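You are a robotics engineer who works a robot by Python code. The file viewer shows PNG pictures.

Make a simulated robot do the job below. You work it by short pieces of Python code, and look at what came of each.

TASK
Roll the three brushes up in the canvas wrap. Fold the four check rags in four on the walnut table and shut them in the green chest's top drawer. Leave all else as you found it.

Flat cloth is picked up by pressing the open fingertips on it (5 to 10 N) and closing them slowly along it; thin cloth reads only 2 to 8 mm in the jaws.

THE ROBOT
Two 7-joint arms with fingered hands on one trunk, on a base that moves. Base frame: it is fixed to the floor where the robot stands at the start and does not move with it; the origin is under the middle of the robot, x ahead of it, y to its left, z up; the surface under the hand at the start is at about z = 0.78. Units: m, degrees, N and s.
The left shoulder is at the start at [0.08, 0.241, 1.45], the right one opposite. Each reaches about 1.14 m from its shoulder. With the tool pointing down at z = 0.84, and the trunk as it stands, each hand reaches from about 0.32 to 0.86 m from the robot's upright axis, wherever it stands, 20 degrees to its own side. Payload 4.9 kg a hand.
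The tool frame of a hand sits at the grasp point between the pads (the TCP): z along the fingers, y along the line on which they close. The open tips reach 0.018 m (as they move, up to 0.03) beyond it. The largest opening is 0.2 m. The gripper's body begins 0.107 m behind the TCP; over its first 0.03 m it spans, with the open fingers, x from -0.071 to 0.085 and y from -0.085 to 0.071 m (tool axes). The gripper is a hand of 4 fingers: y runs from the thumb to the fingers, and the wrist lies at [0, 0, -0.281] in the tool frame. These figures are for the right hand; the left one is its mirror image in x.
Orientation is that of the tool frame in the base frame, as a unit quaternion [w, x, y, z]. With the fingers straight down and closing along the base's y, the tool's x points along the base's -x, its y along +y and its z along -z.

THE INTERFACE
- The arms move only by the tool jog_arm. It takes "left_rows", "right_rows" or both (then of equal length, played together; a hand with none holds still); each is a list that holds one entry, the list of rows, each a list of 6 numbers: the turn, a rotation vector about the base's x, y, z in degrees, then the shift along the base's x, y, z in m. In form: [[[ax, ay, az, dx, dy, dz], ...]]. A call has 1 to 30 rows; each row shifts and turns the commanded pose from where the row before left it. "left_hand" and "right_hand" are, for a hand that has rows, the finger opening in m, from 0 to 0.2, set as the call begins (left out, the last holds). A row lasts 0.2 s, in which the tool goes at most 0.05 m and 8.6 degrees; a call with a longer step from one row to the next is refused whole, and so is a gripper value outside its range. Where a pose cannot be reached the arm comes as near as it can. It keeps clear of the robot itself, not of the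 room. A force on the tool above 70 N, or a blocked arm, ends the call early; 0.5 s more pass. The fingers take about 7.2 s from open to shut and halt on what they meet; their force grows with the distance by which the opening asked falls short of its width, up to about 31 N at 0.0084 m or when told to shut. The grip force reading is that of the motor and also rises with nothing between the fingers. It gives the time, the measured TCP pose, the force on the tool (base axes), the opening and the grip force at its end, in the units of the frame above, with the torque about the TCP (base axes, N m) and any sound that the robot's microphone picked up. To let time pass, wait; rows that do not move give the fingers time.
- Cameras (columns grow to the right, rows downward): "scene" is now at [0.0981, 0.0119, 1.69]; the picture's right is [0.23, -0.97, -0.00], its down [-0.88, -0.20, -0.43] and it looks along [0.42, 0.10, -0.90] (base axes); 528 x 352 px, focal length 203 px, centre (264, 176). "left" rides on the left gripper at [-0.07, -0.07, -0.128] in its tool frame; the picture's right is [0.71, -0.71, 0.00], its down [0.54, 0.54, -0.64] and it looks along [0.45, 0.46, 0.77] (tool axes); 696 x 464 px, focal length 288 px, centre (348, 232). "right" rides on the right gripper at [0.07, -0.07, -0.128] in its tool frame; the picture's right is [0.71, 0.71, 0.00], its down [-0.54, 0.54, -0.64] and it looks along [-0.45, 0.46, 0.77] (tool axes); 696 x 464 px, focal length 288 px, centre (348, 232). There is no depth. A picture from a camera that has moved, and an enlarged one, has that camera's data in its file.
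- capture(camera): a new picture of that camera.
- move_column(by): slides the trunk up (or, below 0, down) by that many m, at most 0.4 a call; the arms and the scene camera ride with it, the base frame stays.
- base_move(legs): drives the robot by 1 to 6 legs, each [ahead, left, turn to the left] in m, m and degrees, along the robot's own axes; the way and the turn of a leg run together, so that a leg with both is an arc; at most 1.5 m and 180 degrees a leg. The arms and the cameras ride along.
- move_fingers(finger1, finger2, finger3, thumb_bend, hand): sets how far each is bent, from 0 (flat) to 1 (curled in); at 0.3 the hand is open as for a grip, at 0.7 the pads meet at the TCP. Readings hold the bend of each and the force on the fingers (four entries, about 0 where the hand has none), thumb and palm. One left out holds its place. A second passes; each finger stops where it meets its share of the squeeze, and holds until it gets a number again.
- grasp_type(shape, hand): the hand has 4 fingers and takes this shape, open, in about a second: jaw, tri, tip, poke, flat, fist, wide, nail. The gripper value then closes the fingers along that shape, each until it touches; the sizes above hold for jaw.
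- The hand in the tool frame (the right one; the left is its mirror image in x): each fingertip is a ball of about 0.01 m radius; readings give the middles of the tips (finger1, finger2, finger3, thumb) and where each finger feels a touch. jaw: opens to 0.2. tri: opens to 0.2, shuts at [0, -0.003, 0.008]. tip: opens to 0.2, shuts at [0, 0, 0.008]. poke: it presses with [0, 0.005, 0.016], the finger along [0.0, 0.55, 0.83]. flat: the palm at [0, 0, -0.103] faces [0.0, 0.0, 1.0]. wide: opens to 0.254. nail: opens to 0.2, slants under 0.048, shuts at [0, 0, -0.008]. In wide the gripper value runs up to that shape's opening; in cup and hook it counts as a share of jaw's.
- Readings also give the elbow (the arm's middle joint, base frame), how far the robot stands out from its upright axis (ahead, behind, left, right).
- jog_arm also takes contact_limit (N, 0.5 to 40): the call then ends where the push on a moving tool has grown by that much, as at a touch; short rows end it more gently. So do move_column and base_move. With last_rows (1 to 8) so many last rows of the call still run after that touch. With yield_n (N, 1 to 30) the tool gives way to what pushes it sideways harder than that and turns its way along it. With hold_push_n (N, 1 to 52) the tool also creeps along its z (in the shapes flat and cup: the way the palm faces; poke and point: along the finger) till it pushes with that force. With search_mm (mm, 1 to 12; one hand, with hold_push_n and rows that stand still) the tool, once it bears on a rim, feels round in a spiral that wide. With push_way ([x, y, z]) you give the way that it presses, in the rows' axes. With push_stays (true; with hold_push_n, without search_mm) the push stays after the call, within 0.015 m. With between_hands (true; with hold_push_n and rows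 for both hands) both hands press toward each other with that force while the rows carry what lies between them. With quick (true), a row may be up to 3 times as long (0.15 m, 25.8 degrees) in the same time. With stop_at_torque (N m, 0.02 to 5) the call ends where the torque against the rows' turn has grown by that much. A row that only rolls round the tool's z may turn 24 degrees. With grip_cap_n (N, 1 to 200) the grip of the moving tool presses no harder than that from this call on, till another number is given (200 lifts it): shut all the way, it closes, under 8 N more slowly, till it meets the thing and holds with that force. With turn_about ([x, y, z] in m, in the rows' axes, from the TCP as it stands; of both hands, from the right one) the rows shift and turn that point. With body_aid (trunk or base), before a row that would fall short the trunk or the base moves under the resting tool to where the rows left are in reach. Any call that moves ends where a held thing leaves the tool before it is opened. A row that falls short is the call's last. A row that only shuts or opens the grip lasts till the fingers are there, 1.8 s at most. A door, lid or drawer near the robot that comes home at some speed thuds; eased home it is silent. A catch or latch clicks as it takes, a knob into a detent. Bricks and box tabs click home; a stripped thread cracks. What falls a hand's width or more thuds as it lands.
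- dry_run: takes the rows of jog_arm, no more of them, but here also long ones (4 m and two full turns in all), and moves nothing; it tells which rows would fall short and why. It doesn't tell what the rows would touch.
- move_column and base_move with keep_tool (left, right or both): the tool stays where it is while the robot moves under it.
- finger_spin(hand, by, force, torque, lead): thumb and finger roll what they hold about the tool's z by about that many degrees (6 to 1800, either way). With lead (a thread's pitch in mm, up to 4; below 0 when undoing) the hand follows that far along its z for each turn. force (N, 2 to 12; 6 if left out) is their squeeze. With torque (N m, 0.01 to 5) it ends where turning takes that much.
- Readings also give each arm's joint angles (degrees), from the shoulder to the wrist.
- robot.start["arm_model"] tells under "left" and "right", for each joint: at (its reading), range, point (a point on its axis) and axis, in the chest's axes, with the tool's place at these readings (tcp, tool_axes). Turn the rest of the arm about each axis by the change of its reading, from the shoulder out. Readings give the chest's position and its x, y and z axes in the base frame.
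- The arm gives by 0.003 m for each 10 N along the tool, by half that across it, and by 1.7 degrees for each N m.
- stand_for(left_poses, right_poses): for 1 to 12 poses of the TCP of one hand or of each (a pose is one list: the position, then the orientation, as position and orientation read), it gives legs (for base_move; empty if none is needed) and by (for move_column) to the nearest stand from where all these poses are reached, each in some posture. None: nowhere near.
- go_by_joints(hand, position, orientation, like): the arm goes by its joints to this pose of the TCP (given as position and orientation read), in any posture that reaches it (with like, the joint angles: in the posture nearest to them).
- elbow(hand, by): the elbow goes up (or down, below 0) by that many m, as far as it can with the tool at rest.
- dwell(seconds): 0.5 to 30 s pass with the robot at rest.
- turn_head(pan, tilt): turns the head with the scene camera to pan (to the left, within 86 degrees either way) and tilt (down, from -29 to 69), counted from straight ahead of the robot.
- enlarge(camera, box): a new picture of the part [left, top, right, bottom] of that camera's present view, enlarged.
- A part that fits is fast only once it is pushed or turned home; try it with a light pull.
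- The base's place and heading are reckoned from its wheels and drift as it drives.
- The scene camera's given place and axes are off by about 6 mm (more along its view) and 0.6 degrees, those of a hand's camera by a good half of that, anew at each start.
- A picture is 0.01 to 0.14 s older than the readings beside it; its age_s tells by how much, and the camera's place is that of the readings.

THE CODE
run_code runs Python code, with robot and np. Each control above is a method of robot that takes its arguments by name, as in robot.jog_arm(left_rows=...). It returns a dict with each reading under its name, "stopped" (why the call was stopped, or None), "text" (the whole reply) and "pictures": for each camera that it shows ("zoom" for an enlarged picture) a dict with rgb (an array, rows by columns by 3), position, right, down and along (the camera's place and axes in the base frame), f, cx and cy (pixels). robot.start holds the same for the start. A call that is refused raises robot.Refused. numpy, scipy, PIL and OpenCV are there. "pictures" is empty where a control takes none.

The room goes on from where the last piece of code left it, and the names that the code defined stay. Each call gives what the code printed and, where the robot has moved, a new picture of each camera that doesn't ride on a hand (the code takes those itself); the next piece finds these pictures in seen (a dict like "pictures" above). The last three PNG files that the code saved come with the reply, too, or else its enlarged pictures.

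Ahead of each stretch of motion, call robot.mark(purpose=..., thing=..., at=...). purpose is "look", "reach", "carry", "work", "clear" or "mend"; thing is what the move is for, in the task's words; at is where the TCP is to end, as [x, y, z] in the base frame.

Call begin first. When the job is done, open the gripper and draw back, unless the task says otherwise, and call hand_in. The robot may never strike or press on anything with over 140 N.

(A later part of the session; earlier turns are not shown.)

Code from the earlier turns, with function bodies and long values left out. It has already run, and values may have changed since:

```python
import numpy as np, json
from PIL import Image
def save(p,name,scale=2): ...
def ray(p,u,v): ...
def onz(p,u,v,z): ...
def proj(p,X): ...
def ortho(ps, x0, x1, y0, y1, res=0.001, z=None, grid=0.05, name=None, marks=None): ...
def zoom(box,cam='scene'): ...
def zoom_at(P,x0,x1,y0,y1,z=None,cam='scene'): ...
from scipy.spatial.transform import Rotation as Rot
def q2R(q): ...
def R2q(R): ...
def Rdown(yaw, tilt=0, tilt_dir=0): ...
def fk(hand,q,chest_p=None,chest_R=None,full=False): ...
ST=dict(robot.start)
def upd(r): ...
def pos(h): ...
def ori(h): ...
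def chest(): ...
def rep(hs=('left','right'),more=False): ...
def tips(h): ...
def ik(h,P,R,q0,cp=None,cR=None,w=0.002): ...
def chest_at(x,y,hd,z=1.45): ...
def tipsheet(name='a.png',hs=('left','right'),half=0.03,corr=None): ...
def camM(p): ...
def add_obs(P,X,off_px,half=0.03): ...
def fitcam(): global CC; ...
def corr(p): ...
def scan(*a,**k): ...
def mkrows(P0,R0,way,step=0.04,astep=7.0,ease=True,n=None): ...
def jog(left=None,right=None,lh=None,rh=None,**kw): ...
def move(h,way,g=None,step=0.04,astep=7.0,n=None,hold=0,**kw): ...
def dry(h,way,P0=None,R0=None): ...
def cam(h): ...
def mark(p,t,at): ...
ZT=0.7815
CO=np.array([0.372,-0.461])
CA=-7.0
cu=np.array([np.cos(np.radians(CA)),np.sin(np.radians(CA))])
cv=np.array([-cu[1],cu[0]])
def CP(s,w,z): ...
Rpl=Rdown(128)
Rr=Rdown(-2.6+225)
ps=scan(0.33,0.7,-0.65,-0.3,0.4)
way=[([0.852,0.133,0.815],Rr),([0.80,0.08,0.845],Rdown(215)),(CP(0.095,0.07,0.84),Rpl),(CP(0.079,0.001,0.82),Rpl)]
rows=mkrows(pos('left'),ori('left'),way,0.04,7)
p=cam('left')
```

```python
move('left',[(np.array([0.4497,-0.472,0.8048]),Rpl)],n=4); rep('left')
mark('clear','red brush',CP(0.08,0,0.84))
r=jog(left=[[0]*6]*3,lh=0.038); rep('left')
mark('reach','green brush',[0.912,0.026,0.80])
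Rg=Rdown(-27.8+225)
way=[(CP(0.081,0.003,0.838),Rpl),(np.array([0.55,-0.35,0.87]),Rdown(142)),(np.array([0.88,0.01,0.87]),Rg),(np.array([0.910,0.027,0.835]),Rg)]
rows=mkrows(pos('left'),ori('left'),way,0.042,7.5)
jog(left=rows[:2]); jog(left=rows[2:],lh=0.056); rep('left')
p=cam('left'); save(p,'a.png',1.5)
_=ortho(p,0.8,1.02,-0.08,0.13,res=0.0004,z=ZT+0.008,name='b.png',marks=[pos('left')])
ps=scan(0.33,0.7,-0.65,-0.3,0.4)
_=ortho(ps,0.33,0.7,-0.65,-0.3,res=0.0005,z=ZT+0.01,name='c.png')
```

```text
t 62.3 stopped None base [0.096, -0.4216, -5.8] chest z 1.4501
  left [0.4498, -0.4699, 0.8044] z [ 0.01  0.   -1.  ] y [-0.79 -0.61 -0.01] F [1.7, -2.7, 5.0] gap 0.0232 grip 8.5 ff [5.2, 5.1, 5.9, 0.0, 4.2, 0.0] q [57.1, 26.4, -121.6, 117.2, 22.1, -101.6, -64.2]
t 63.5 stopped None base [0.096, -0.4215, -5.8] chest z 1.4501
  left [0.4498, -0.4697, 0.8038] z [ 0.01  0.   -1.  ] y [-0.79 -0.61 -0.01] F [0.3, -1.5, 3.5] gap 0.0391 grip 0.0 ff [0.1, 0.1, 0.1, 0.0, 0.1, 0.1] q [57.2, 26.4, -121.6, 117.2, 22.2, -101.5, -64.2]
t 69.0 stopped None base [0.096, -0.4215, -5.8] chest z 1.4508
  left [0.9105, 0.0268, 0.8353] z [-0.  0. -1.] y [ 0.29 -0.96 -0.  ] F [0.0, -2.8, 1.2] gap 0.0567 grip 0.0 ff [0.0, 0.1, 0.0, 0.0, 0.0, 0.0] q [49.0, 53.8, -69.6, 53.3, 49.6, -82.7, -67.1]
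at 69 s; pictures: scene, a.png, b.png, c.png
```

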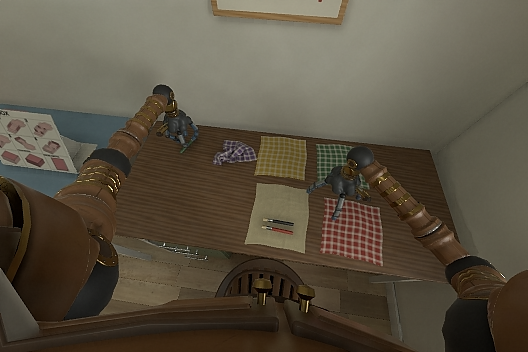

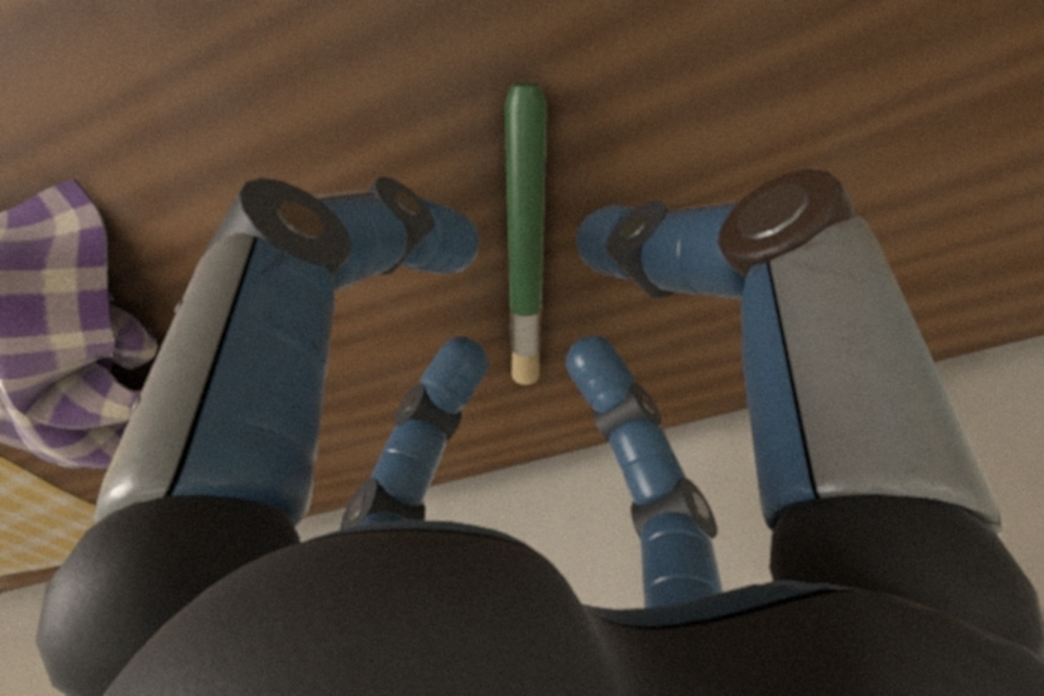

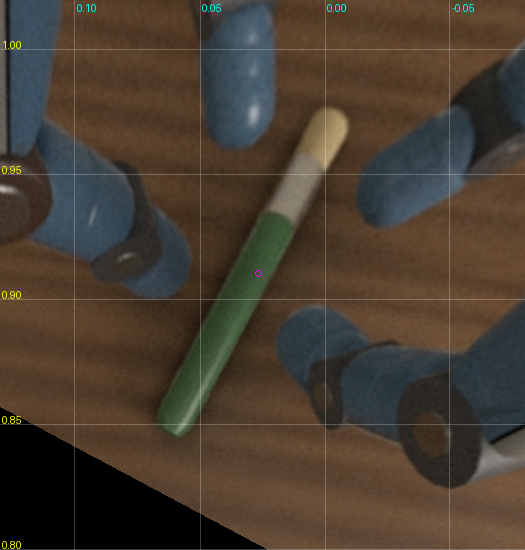

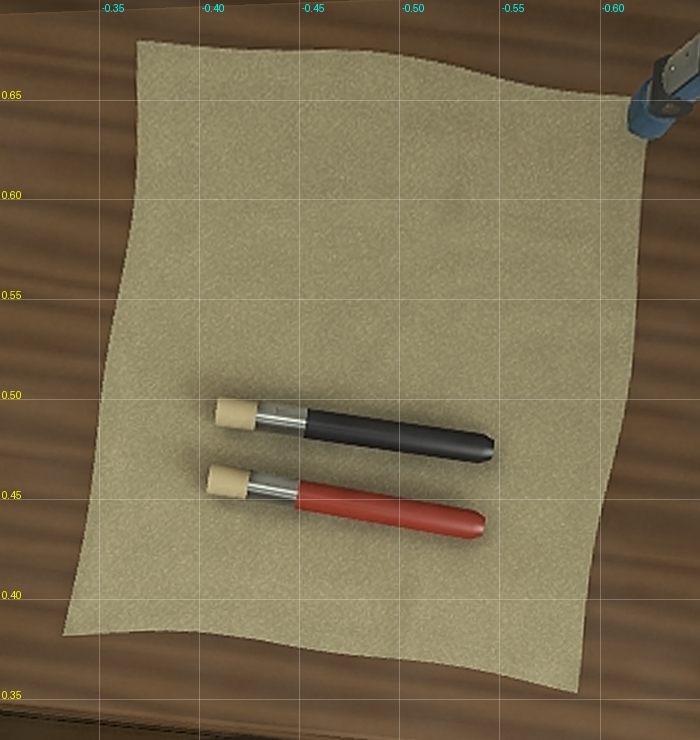

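```python
move('left',[([0.9105,0.0272,0.81],Rg),([0.9105,0.0272,0.7995],Rg)],step=0.012); rep('left')
r=jog(left=[[0]*6]*8,lh=0.0,grip_cap_n=8); rep('left',True); print(ST['left_touch'])
mark('carry','green brush',CP(0.064,0,0.805))
way=[([0.908,0.026,0.816],Rg),([0.80,0.0,0.845],Rdown(188)),(CP(0.06,0.07,0.842),Rpl),(CP(0.046,0.0,0.82),Rpl)]
print(dry('left',way))
rows=mkrows(pos('left'),ori('left'),way,0.04,7)
jog(left=rows); rep('left',True); print(ST['left_touch'])
p=cam('left'); save(p,'a.png',1.5)
_=ortho(p,0.36,0.56,-0.62,-0.36,res=0.0003,z=ZT+0.01,name='b.png',marks=[pos('left')])
```

```text
t 70.5 stopped None base [0.096, -0.4215, -5.8] chest z 1.4508
  left [0.9099, 0.027, 0.7993] z [ 0. -0. -1.] y [ 0.3  -0.95  0.  ] F [0.9, 0.0, 1.4] gap 0.057 grip 0.1 ff [0.0, 0.0, 0.1, 0.2, 0.1, 0.0] q [46.7, 52.6, -68.9, 47.7, 49.1, -78.3, -68.8]
t 73.8 stopped None base [0.096, -0.4215, -5.8] chest z 1.4508
  left [0.9101, 0.0267, 0.8009] z [ 0. -0. -1.] y [ 0.3  -0.95  0.  ] F [-2.1, -1.9, 4.8] gap 0.0239 grip 7.9 ff [7.1, 7.5, 6.0, 0.1, 6.2, 0.0] q [46.7, 52.7, -68.8, 47.6, 49.2, -78.4, -68.9]
    tips [[-0.0183, 0.0017, 0.0058], [-0.0023, 0.0165, 0.0059], [0.0152, -0.0019, 0.0046], [0.0003, -0.0163, 0.0065]] bend [0.68, 0.68, 0.69, 0.66] T [0.04, -0.16, 0.15] elbow [0.505, 0.022, 1.192]
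[[-0.0139, -0.0026, 0.0109], [0.0027, 0.012, 0.0095], [0.0104, 0.0037, 0.008], [-0.0048, -0.0127, 0.0079]]
every row is in reach
left fingertips at the last pose, as now bent (base frame): [[0.405, -0.453, 0.813], [0.403, -0.475, 0.813], [0.429, -0.477, 0.814], [0.431, -0.455, 0.813]]
t 78.4 stopped None base [0.096, -0.4216, -5.8] chest z 1.4505
  left [0.4167, -0.4672, 0.8193] z [-0. -0. -1.] y [-0.79 -0.61  0.  ] F [0.4, -2.2, -0.2] gap 0.0229 grip 8.2 ff [6.8, 7.2, 6.4, 0.0, 7.4, 0.0] q [57.1, 28.2, -125.4, 121.4, 23.4, -102.9, -59.0]
    tips [[-0.0203, 0.0002, 0.0058], [-0.0009, 0.0182, 0.0059], [0.0169, -0.0008, 0.0061], [-0.0002, -0.016, 0.0059]] bend [0.67, 0.68, 0.68, 0.66] T [0.35, 0.17, 0.35] elbow [0.349, -0.06, 1.045]
[[-0.0172, -0.0048, 0.0157], [0.0048, 0.0138, 0.0131], [0.0132, 0.0049, 0.0131], [-0.0039, -0.0124, 0.0109]]
at 78 s; pictures: scene, a.png, b.png
```

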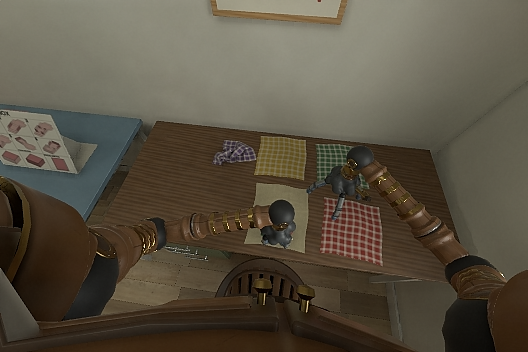

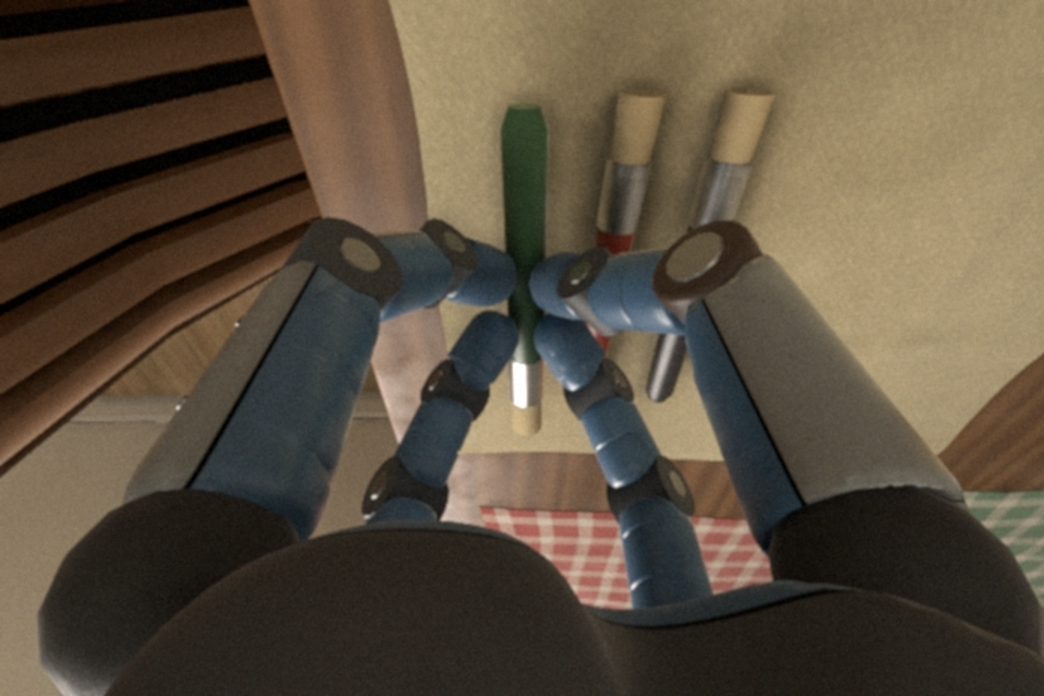

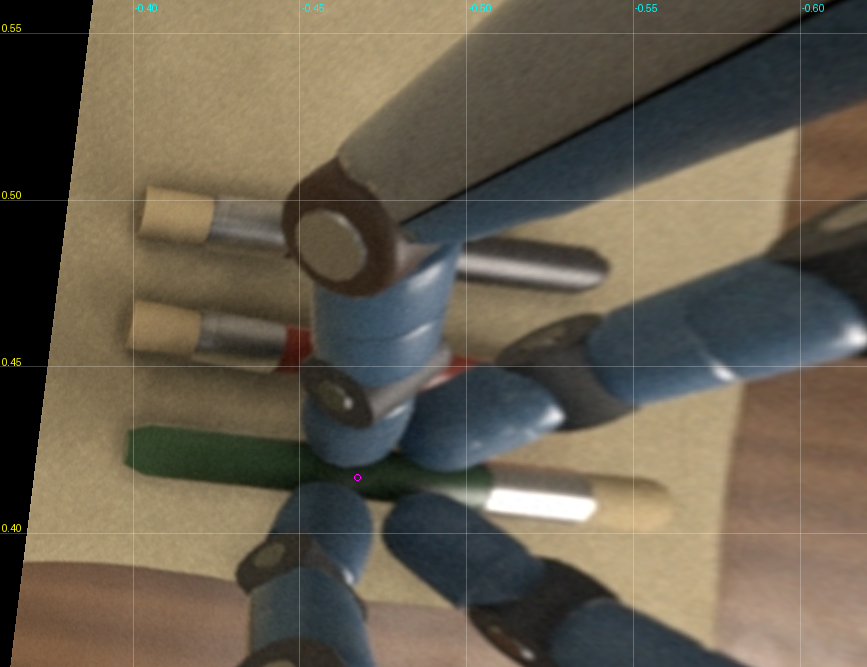

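```python
move('left',[(np.array([0.4235,-0.4685,0.804]),Rpl)],n=4); rep('left')
mark('clear','green brush',CP(0.05,0,0.84))
r=jog(left=[[0]*6]*3,lh=0.038); rep('left')
move('left',[(CP(0.052,0.002,0.835),Rpl),(CP(0.03,0.09,0.86),Rpl)],step=0.03); rep('left')
p=cam('left'); save(p,'a.png',1.5)
ps=scan(0.33,0.7,-0.65,-0.3,0.4)
_=ortho(ps,0.33,0.7,-0.65,-0.3,res=0.0005,z=ZT+0.01,name='c.png')
```

```text
t 80.4 stopped None base [0.096, -0.4216, -5.8] chest z 1.4504
  left [0.4245, -0.4669, 0.8044] z [ 0.  0. -1.] y [-0.78 -0.62 -0.  ] F [-0.2, -3.3, 2.7] gap 0.0232 grip 8.1 ff [6.2, 7.5, 6.8, 0.0, 7.9, 0.0] q [56.9, 28.5, -125.5, 119.2, 22.9, -100.7, -59.0]
t 82.0 stopped None base [0.096, -0.4215, -5.8] chest z 1.4504
  left [0.4241, -0.467, 0.8036] z [ 0.  0. -1.] y [-0.78 -0.62 -0.  ] F [-1.3, -2.0, 1.4] gap 0.0384 grip 0.0 ff [0.0, 0.0, 0.0, 0.0, 0.1, 0.0] q [56.9, 28.6, -125.6, 119.2, 22.9, -100.5, -59.0]
t 83.9 stopped None base [0.096, -0.4215, -5.8] chest z 1.4508
  left [0.4128, -0.3744, 0.8603] z [-0. -0. -1.] y [-0.79 -0.61  0.  ] F [0.7, -2.7, 1.5] gap 0.0387 grip 0.0 ff [0.1, 0.0, 0.0, 0.0, 0.0, 0.1] q [65.5, 41.9, -132.3, 133.7, 30.3, -100.7, -54.7]
at 84 s; pictures: scene, a.png, c.png
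```

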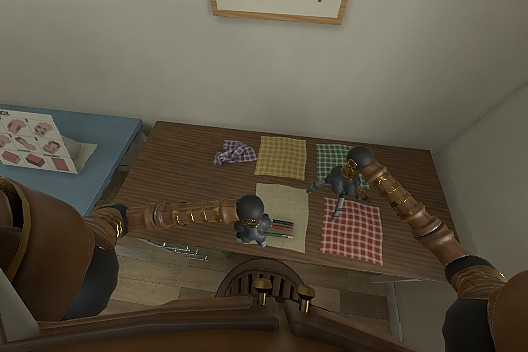

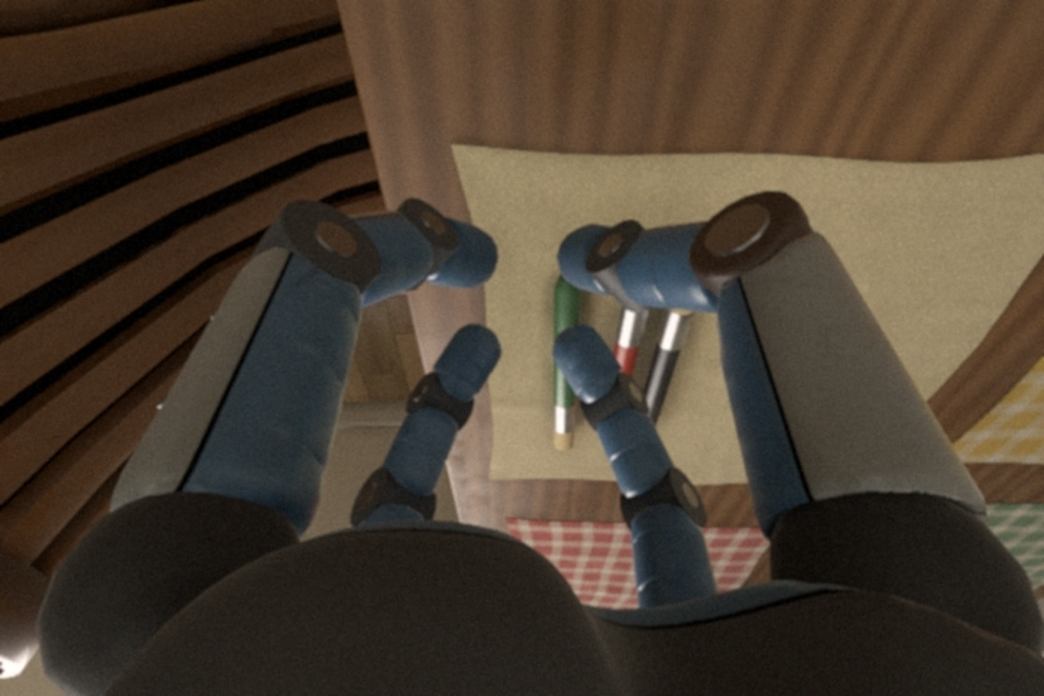

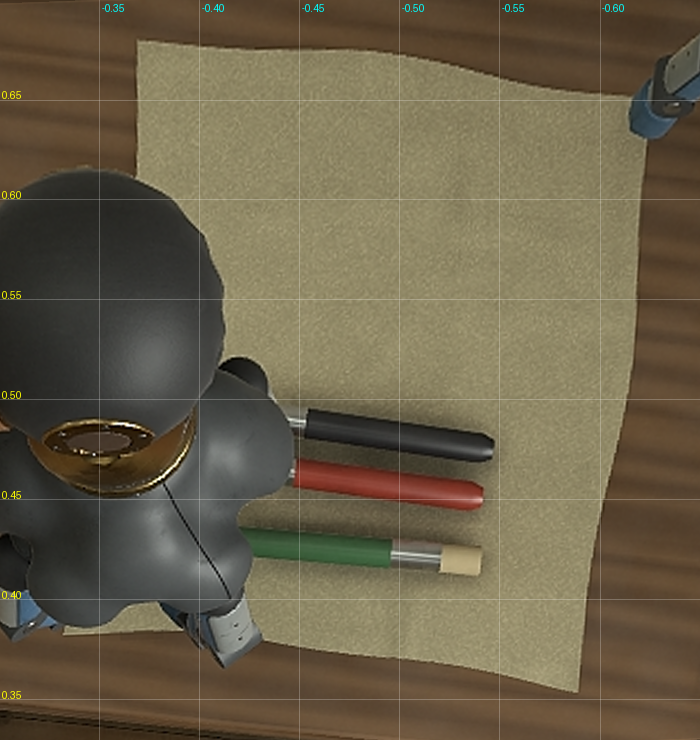

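```python
def leg_to(x,y,hd):
    bx,by,bh=ST['robot x, y, heading']; dh=hd-bh; a=np.radians(bh+dh/2)
    d=np.array([x-bx,y-by]); k=1.0 if abs(dh)<1e-3 else np.radians(dh/2)/np.sin(np.radians(dh/2))
    return [float(k*(d[0]*np.cos(a)+d[1]*np.sin(a))),float(k*(-d[0]*np.sin(a)+d[1]*np.cos(a))),float(dh)]
mark('reach','canvas wrap',CP(0.02,0.105,0.80))
r=upd(robot.base_move(legs=[leg_to(-0.04,-0.41,-6.5)],keep_tool='left')); rep()
r=upd(robot.grasp_type(shape='tip',hand='left')); r=upd(robot.grasp_type(shape='tip',hand='right')); rep(more=True)
p=cam('left'); save(p,'a.png',1.5)
ps=scan(0.3,0.75,-0.7,-0.25,0.45)
_=ortho(ps,0.3,0.75,-0.7,-0.25,res=0.0005,z=ZT+0.002,name='c.png')
```

```text
t 87.3 stopped None base [-0.0337, -0.4059, -6.5] chest z 1.4507
  left [0.4152, -0.3741, 0.86] z [ 0.  0. -1.] y [-0.79 -0.61 -0.  ] F [-0.7, -2.0, 1.6] gap 0.0387 grip 0.0 ff [0.0, 0.0, 0.0, 0.0, 0.0, 0.0] q [57.1, 41.3, -112.1, 120.6, 38.2, -99.7, -67.0]
  right [0.4653, -0.7159, 0.8604] z [-0.  0. -1.] y [0.11 0.99 0.  ] F [-1.1, -1.4, 0.2] gap 0.1999 grip 0.0 ff [0.1, 0.1, 0.0, 0.1, 0.0, 0.1] q [72.5, 43.5, -104.2, 113.2, 42.3, -97.4, -46.5]
t 89.1 stopped None base [-0.0337, -0.406, -6.5] chest z 1.4507
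  left [0.4148, -0.3741, 0.8603] z [ 0.  0. -1.] y [-0.79 -0.61 -0.  ] F [-0.7, -1.8, 1.6] gap 0.1981 grip 0.1 ff [0.0, 0.1, 0.1, 0.0, 0.1, 0.0] q [57.1, 41.3, -112.1, 120.6, 38.1, -99.7, -66.9]
    tips [[-0.1462, 0.0003, -0.0134], [-0.0002, 0.1092, 0.0073], [0.1455, 0.0004, -0.0137], [0.0001, -0.1108, 0.008]] bend [0.0, 0.3, 0.0, 0.3] T [0.24, -0.14, 0.32] elbow [0.282, 0.019, 1.105]
  right [0.4649, -0.716, 0.8607] z [-0.  0. -1.] y [0.11 0.99 0.  ] F [-1.2, -1.3, 0.2] gap 0.1999 grip 0.1 ff [0.1, 0.1, 0.1, 0.1, 0.1, 0.0] q [72.5, 43.5, -104.2, 113.3, 42.3, -97.4, -46.4]
    tips [[0.144, -0.0001, -0.0114], [-0.0001, 0.1095, 0.0073], [-0.1434, 0.0003, -0.0106], [-0.0003, -0.1098, 0.0075]] bend [0.0, 0.3, 0.0, 0.3] T [-0.09, -0.21, -0.12] elbow [0.115, -0.942, 1.12]
at 89 s; pictures: scene, a.png, c.png
```

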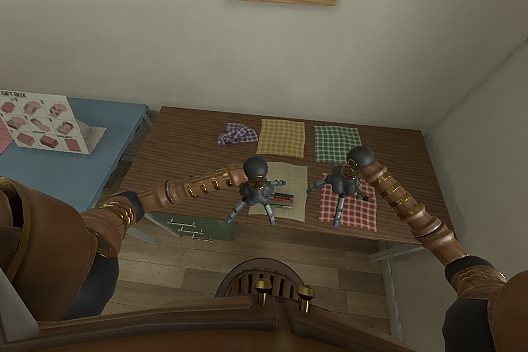

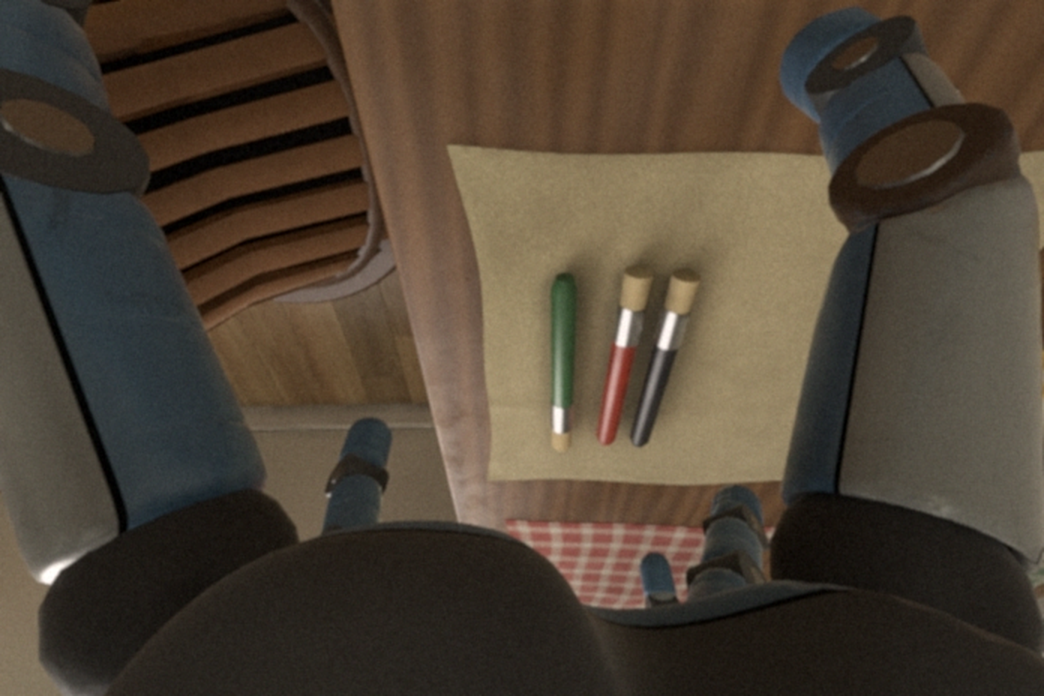

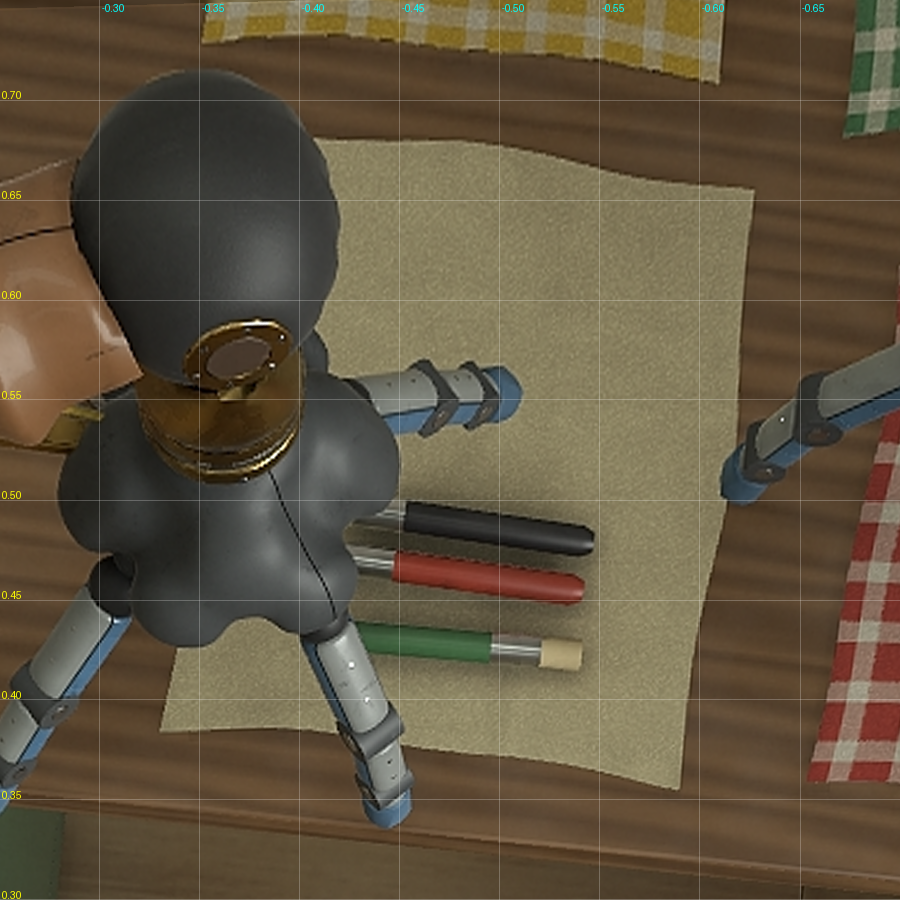

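```python
def rows2(wl,wr,step=0.04,astep=7.0,n=None):
    nl=len(mkrows(pos('left'),ori('left'),wl,step,astep)); nr=len(mkrows(pos('right'),ori('right'),wr,step,astep))
    n=max(nl,nr,n or 0)
    return mkrows(pos('left'),ori('left'),wl,step,astep,n=n),mkrows(pos('right'),ori('right'),wr,step,astep,n=n)
def move2(wl,wr,gl=None,gr=None,step=0.04,astep=7.0,n=None,test=False,**kw):
    a,b=rows2(wl,wr,step,astep,n)
    if test: return robot.dry_run(left_rows=[a[:30]],right_rows=[b[:30]])['text']
    return jog(left=a,right=b,lh=gl,rh=gr,**kw)
R2=Rdown(98)
PL=np.array([0.386+0.025,-0.356,0.83]); PR=np.array([0.361+0.025,-0.572,0.83])
wl=[(PL+[0,0.005,0.02],R2),(PL,R2)]; wr=[(PR+[0.01,-0.06,0.03],R2),(PR,R2)]
print(move2(wl,wr,n=29,test=True))
```

```text
every row is in reach
left fingertips at the last pose, as now bent (base frame): [[0.39, -0.213, 0.844], [0.302, -0.372, 0.823], [0.43, -0.502, 0.845], [0.519, -0.342, 0.823]]
right fingertips at the last pose, as now bent (base frame): [[0.406, -0.714, 0.842], [0.277, -0.587, 0.823], [0.365, -0.429, 0.843], [0.494, -0.556, 0.824]]
at 89 s; pictures: scene
```

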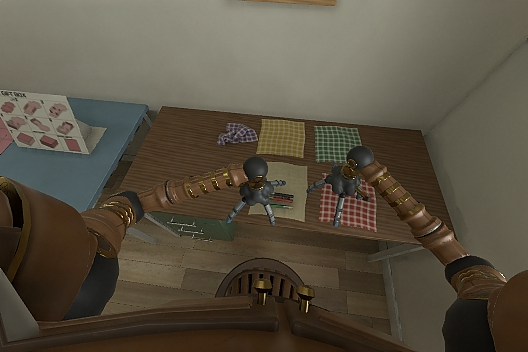

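```python
def hand_pts(h,P,R,g,shape='tip'):
    pts=[]; sx=1 if h=='right' else -1
    def seg(a,b,r,n=7): 
        for u in np.linspace(0,1,n): pts.append(np.append(np.array(a)*(1-u)+np.array(b)*u,r))
    for k,d in enumerate(([1,0],[0,1],[-1,0],[0,-1])):
        d=np.array(d,float); f=lambda r,z:[d[0]*r,d[1]*r,z]
        if shape=='tip' and k in(0,2): seg(f(0.058,-0.11),f(0.146,-0.013),0.013,12)
        else:
            rt=g/2+0.01; rk=0.064+0.45*(rt-0.01)
            seg(f(0.058,-0.11),f(rk,-0.045),0.014); seg(f(rk,-0.045),f(rt,0.008),0.012)
        pts.append(np.array(f(0.045,-0.135)+[0.028]))
    seg([0,0,-0.14],[0,0,-0.281],0.05,5); pts.append(np.array([sx*0.07,-0.07,-0.128,0.02])); pts.append(np.array([sx*0.05,-0.05,-0.15,0.015]))
    pts=np.array(pts); pts[:,:3]=R.apply(pts[:,:3])+P; return pts
def handgap(Pl,Rl,gl,Pr,Rr,gr,sl='tip',sr='tip'):
    a=hand_pts('left',Pl,Rl,gl,sl); b=hand_pts('right',Pr,Rr,gr,sr)
    return (np.linalg.norm(a[:,None,:3]-b[None,:,:3],axis=2)-a[:,None,3]-b[None,:,3]).min()
def lowest(h,P,R,g,shape='tip'):
    a=hand_pts(h,P,R,g,shape); return (a[:,2]-a[:,3]).min()
def play(h,rows):
    P,R=pos(h),ori(h); out=[]
    for r_ in rows:
        P=P+np.array(r_[3:]); R=Rot.from_rotvec(np.radians(r_[:3]))*R; out.append((P,R))
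    return out
def check2(a,b,gl=None,gr=None):
    n=max(len(a),len(b)); a=a+[[0]*6]*(n-len(a)); b=b+[[0]*6]*(n-len(b))
    A,B=play('left',a),play('right',b); g0l,g0r=ST['left_finger_gap'],ST['right_finger_gap']; out=[]
    for i in range(n):
        d=0.0055*(i+1)
        l=g0l if gl is None else g0l+np.clip(gl-g0l,-d,d); r_=g0r if gr is None else g0r+np.clip(gr-g0r,-d,d)
        out.append(handgap(*A[i],l,*B[i],r_,ST['left_shape'],ST['right_shape']))
    return np.round(out,3)
R2=Rdown(66)
wl=[(PL+[0,0.015,0.02],R2),(PL,R2)]; wr=[(PR+[0.02,-0.10,0.03],R2),(PR,R2)]
a,b=rows2(wl,wr,n=29); print(check2(a,b,0.04,0.04))
R2=Rdown(100)
wl=[(PL+[0,0.015,0.02],R2),(PL,R2)]; wr=[(PR+[0.0,-0.13,0.03],R2),(PR,R2)]
a,b=rows2(wl,wr,n=29); print(check2(a,b,0.04,0.04))
```

```text
[0.096 0.095 0.094 0.094 0.093 0.093 0.094 0.094 0.095 0.097 0.098 0.1
 0.103 0.105 0.108 0.11  0.109 0.104 0.098 0.093 0.087 0.082 0.077 0.074
 0.07  0.066 0.056 0.045 0.038]
[0.098 0.101 0.106 0.111 0.117 0.123 0.13  0.138 0.135 0.122 0.11  0.098
 0.086 0.075 0.066 0.058 0.053 0.051 0.051 0.055 0.061 0.069 0.079 0.068
 0.054 0.048 0.042 0.039 0.036]
at 89 s; pictures: none, as the robot has not moved
```

```python
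R2=Rdown(68)
PL=np.array([0.386+0.025,-0.358,0.822]); PR=np.array([0.361+0.025,-0.570,0.822])
wl=[(PL+[0,0.015,0.025],R2),(PL,R2)]; wr=[(PR+[0.02,-0.08,0.035],R2),(PR,R2)]
a,b=rows2(wl,wr,n=28); print(check2(a,b,0.04,0.04).min())
jog(left=a,right=b,lh=0.042,rh=0.042,grip_cap_n=200); rep(more=True)
pl,pr=cam('left'),cam('right')
def pair(pl,pr,name='a.png'):
    Image.fromarray(np.hstack([pl['rgb'],pr['rgb']]).astype(np.uint8)).save(name)
pair(pl,pr)
o1=ortho(pl,0.33,0.5,-0.45,-0.3,res=0.0003,z=ZT+0.002,name='b.png',marks=tips('left')[[1,3]].tolist(),grid=0.02)
o2=ortho(pr,0.31,0.48,-0.63,-0.48,res=0.0003,z=ZT+0.002,name='c.png',marks=tips('right')[[1,3]].tolist(),grid=0.02)
```

```text
0.031
t 95.8 stopped None base [-0.0337, -0.406, -6.5] chest z 1.4509
  left [0.4101, -0.357, 0.8232] z [-0.  0. -1.] y [-0.93  0.37  0.  ] F [-0.5, -0.2, 1.3] gap 0.0412 grip 0.0 ff [0.1, 0.0, 0.0, 0.0, 0.1, 0.1] q [50.0, 56.4, -121.7, 118.2, 45.4, -83.1, -114.6]
    tips [[-0.1443, 0.0, -0.0116], [-0.0001, 0.031, 0.0074], [0.1458, -0.0001, -0.0132], [-0.0003, -0.0308, 0.0081]] bend [0.0, 0.62, 0.0, 0.62] T [-0.04, -0.11, 0.17] elbow [0.358, 0.047, 1.185]
  right [0.3857, -0.5702, 0.8228] z [-0.  0. -1.] y [-0.93  0.37  0.  ] F [-0.3, -0.7, 1.2] gap 0.0418 grip 0.1 ff [0.0, 0.1, 0.0, 0.0, 0.0, 0.0] q [56.6, 51.9, -120.9, 118.9, 42.5, -86.7, -89.9]
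    tips [[0.1457, -0.0004, -0.0131], [0.0005, 0.032, 0.0082], [-0.1459, 0.0001, -0.013], [0.0, -0.0309, 0.0076]] bend [0.0, 0.62, 0.0, 0.61] T [-0.14, -0.17, 0.09] elbow [0.204, -0.941, 1.158]
at 96 s; pictures: scene, a.png, b.png, c.png
```

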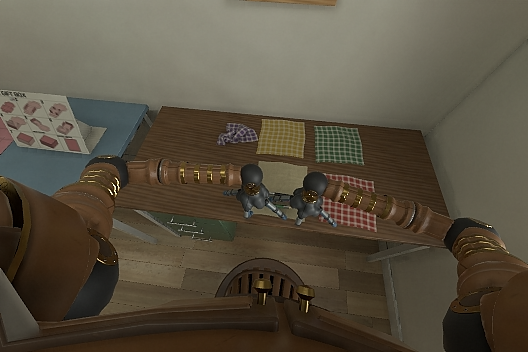

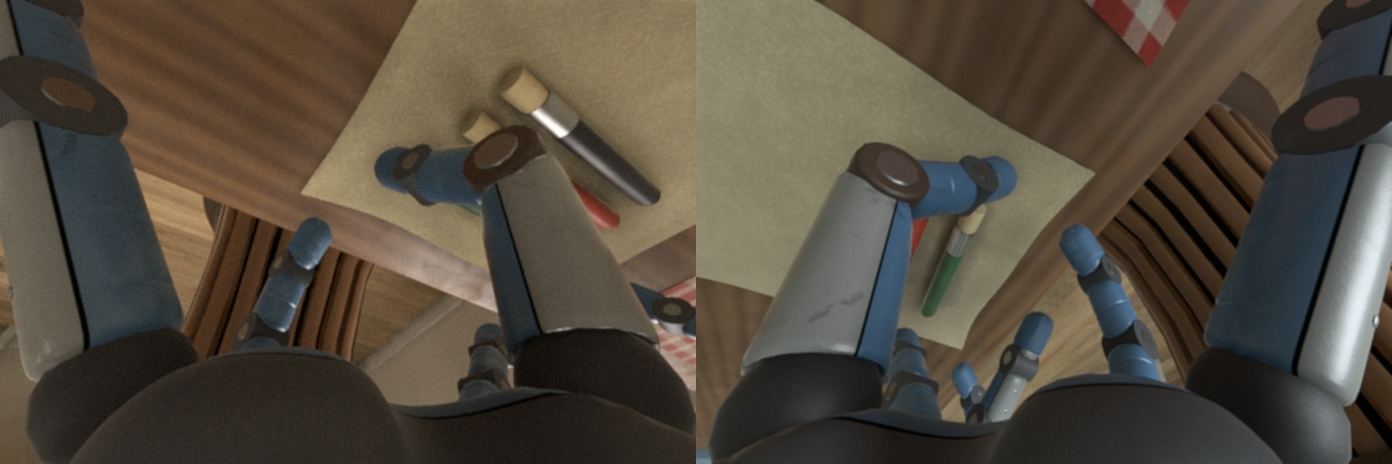

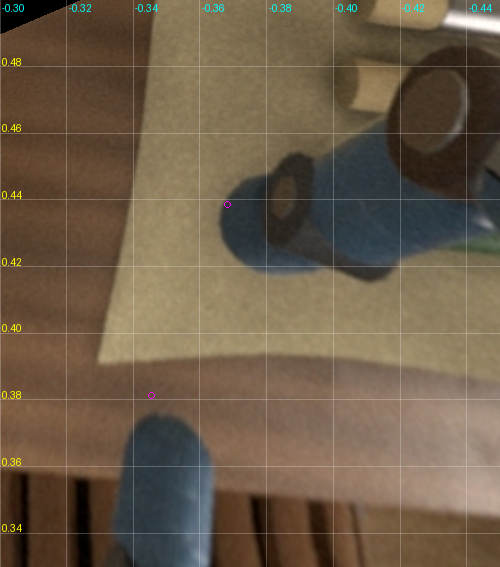

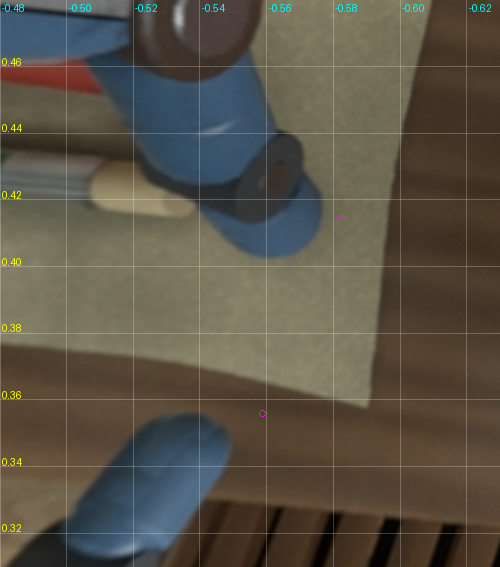

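```python
mark('work','canvas wrap',[0.414,-0.356,0.80])
move2([(np.array([0.414,-0.356,0.803]),R2)],[(np.array([0.389,-0.570,0.803]),R2)],n=4); rep()
Z6=[0.0]*6
r=jog(left=[Z6]*5,right=[Z6]*5,hold_push_n=6); rep(more=True)
r=jog(left=[Z6]*10,right=[Z6]*10,lh=0.0,rh=0.0,hold_push_n=6); rep(more=True)
print(ST.get('left_touch'),ST.get('right_touch'))
pl,pr=cam('left'),cam('right'); pair(pl,pr)
save(zoom([230,160,330,230]),'b.png')
```

```text
t 97.7 stopped None base [-0.0337, -0.406, -6.5] chest z 1.4509
  left [0.4138, -0.3564, 0.8037] z [-0. -0. -1.] y [-0.92  0.38  0.  ] F [1.0, -0.5, 1.4] gap 0.0412 grip 0.1 ff [0.0, 0.0, 0.1, 0.0, 0.0, 0.0] q [50.1, 55.8, -122.8, 115.7, 44.7, -80.5, -116.1]
  right [0.3881, -0.5703, 0.803] z [-0.  0. -1.] y [-0.93  0.37  0.  ] F [0.2, -2.9, 0.8] gap 0.0418 grip 0.0 ff [0.1, 0.0, 0.0, 0.0, 0.1, 0.0] q [56.4, 51.3, -122.0, 116.4, 41.6, -84.6, -90.6]
t 99.2 stopped None base [-0.0337, -0.406, -6.5] chest z 1.451
  left [0.4137, -0.3565, 0.7999] z [-0. -0. -1.] y [-0.92  0.38  0.  ] F [-1.9, -2.5, 4.3] gap 0.0415 grip 0.2 ff [0.0, 0.0, 0.1, 0.0, 0.0, 0.0] q [50.0, 55.7, -123.0, 115.2, 44.6, -80.1, -116.2]
    tips [[-0.1443, 0.0, -0.0116], [0.0004, 0.0298, 0.0078], [0.1458, -0.0001, -0.0132], [-0.0003, -0.0308, 0.0081]] bend [0.0, 0.62, 0.0, 0.62] T [0.21, -0.35, 0.24] elbow [0.355, 0.044, 1.18]
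  right [0.3885, -0.5699, 0.7996] z [-0.  0. -1.] y [-0.93  0.37  0.  ] F [-1.2, -2.6, 4.6] gap 0.0422 grip 0.0 ff [0.0, 2.0, 0.1, 0.1, 0.1, 0.0] q [56.2, 51.1, -122.1, 115.9, 41.5, -84.2, -90.7]
    tips [[0.1457, -0.0004, -0.0131], [0.0005, 0.032, 0.0082], [-0.1459, 0.0001, -0.013], [0.0002, -0.0303, 0.0079]] bend [0.0, 0.62, 0.0, 0.61] T [0.3, -0.09, 0.15] elbow [0.203, -0.936, 1.153]
t 103.3 stopped None base [-0.0337, -0.406, -6.5] chest z 1.4508
  left [0.4136, -0.3569, 0.801] z [-0. -0. -1.] y [-0.92  0.38  0.  ] F [-0.4, -2.5, 5.6] gap 0.0 grip 30.9 ff [0.1, 0.0, 0.1, 0.1, 0.0, 0.1] q [49.9, 55.7, -122.9, 115.3, 44.7, -80.2, -116.2]
    tips [[-0.1226, 0.0008, 0.0034], [0.0009, 0.0106, 0.0093], [0.116, -0.0004, 0.0053], [0.0003, -0.0078, 0.0088]] bend [0.19, 0.69, 0.26, 0.7] T [0.31, -0.04, 0.23] elbow [0.355, 0.044, 1.181]
  right [0.388, -0.5695, 0.8023] z [ 0.  0. -1.] y [-0.93  0.37  0.  ] F [-0.8, -3.5, 5.9] gap 0.0 grip 31.0 ff [0.1, 2.2, 0.0, 0.0, 0.0, 0.0] q [56.2, 51.3, -122.0, 116.3, 41.5, -84.4, -90.5]
    tips [[0.1148, -0.0002, 0.0059], [-0.0001, 0.0051, 0.0108], [-0.1157, -0.0003, 0.0075], [-0.0007, -0.012, 0.0112]] bend [0.26, 0.69, 0.26, 0.7] T [0.55, -0.22, 0.07] elbow [0.203, -0.937, 1.154]
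[[-0.0157, -0.0061, 0.0153], [0.0051, 0.0141, 0.0138], [0.0148, 0.0048, 0.0138], [-0.0045, -0.0121, 0.012]] [None, [0.0013, 0.0074, 0.0224], None, None]
at 103 s; pictures: scene, a.png, b.png
```

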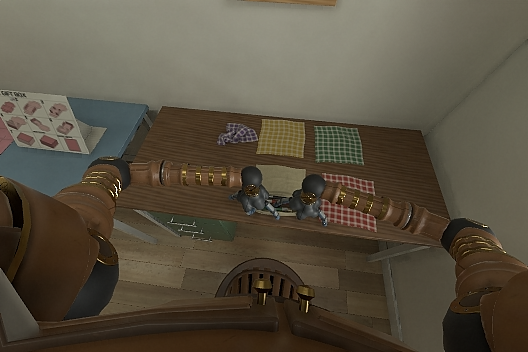

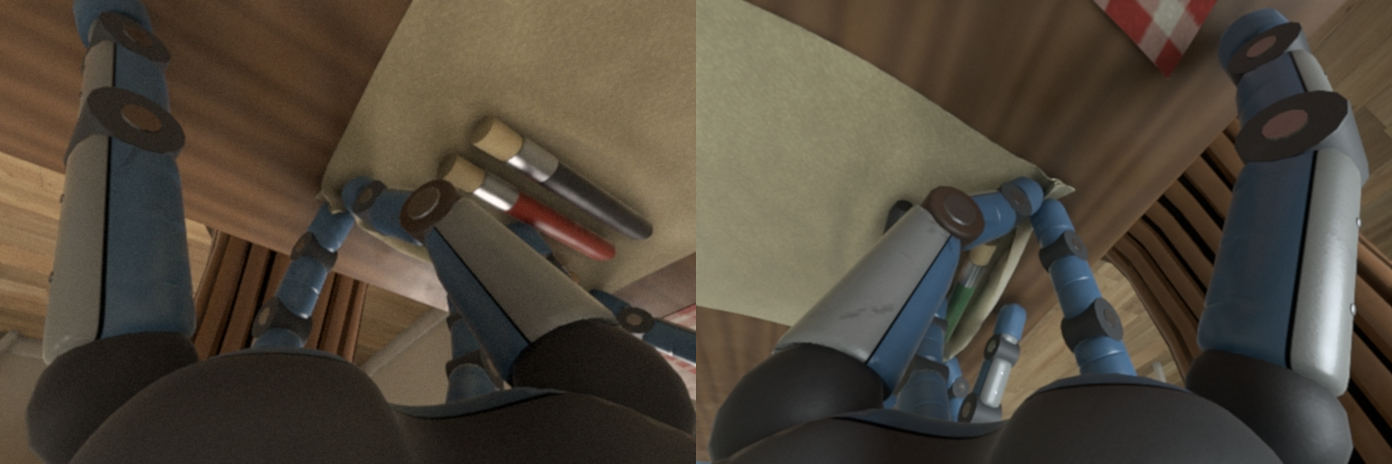

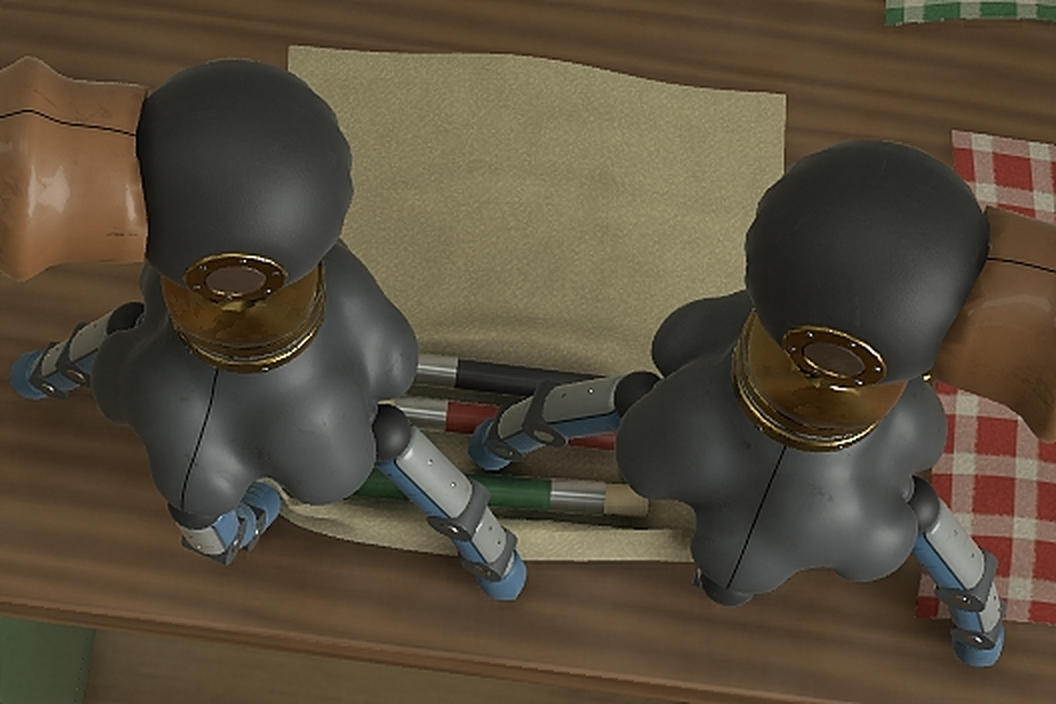

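```python
def hz(name='a.png',box=(250,120,450,253)):
    a=zoom(box,'left'); b=zoom(box,'right'); pair(a,b,name)
hz('a.png')
up=[[0,0,0,0.001,0,0.008],[0,0,0,0.003,0,0.012],[0,0,0,0.005,0,0.012],[0,0,0,0.007,0,0.008]]
jog(left=up,right=up); rep(more=True)
pl,pr=cam('left'),cam('right'); pair(pl,pr,'b.png')
save(zoom([230,160,330,230]),'c.png')
```

```text
t 104.6 stopped None base [-0.0337, -0.406, -6.5] chest z 1.4507
  left [0.4305, -0.3568, 0.8388] z [-0. -0. -1.] y [-0.93  0.38  0.  ] F [-0.8, -2.4, -0.7] gap 0.0 grip 31.0 ff [0.0, 0.0, 0.0, 0.1, 0.0, 0.0] q [49.2, 58.2, -119.1, 117.8, 48.3, -82.8, -116.2]
    tips [[-0.1226, 0.0008, 0.0034], [0.0009, 0.0106, 0.0093], [0.116, -0.0004, 0.0053], [0.0003, -0.0078, 0.0088]] bend [0.19, 0.69, 0.26, 0.7] T [0.12, -0.18, 0.06] elbow [0.368, 0.048, 1.198]
  right [0.4048, -0.5698, 0.8396] z [-0.  0. -1.] y [-0.93  0.37  0.  ] F [-1.0, -2.1, 0.5] gap 0.0 grip 30.7 ff [0.1, 0.1, 0.0, 0.0, 0.1, 0.1] q [54.6, 53.0, -117.5, 118.5, 45.1, -87.7, -90.3]
    tips [[0.1148, -0.0002, 0.0059], [-0.0001, 0.0051, 0.0108], [-0.1146, 0.0005, 0.0056], [-0.0007, -0.012, 0.0112]] bend [0.26, 0.69, 0.26, 0.7] T [0.16, -0.2, 0.01] elbow [0.218, -0.94, 1.167]
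at 105 s; pictures: scene, a.png, b.png, c.png
```

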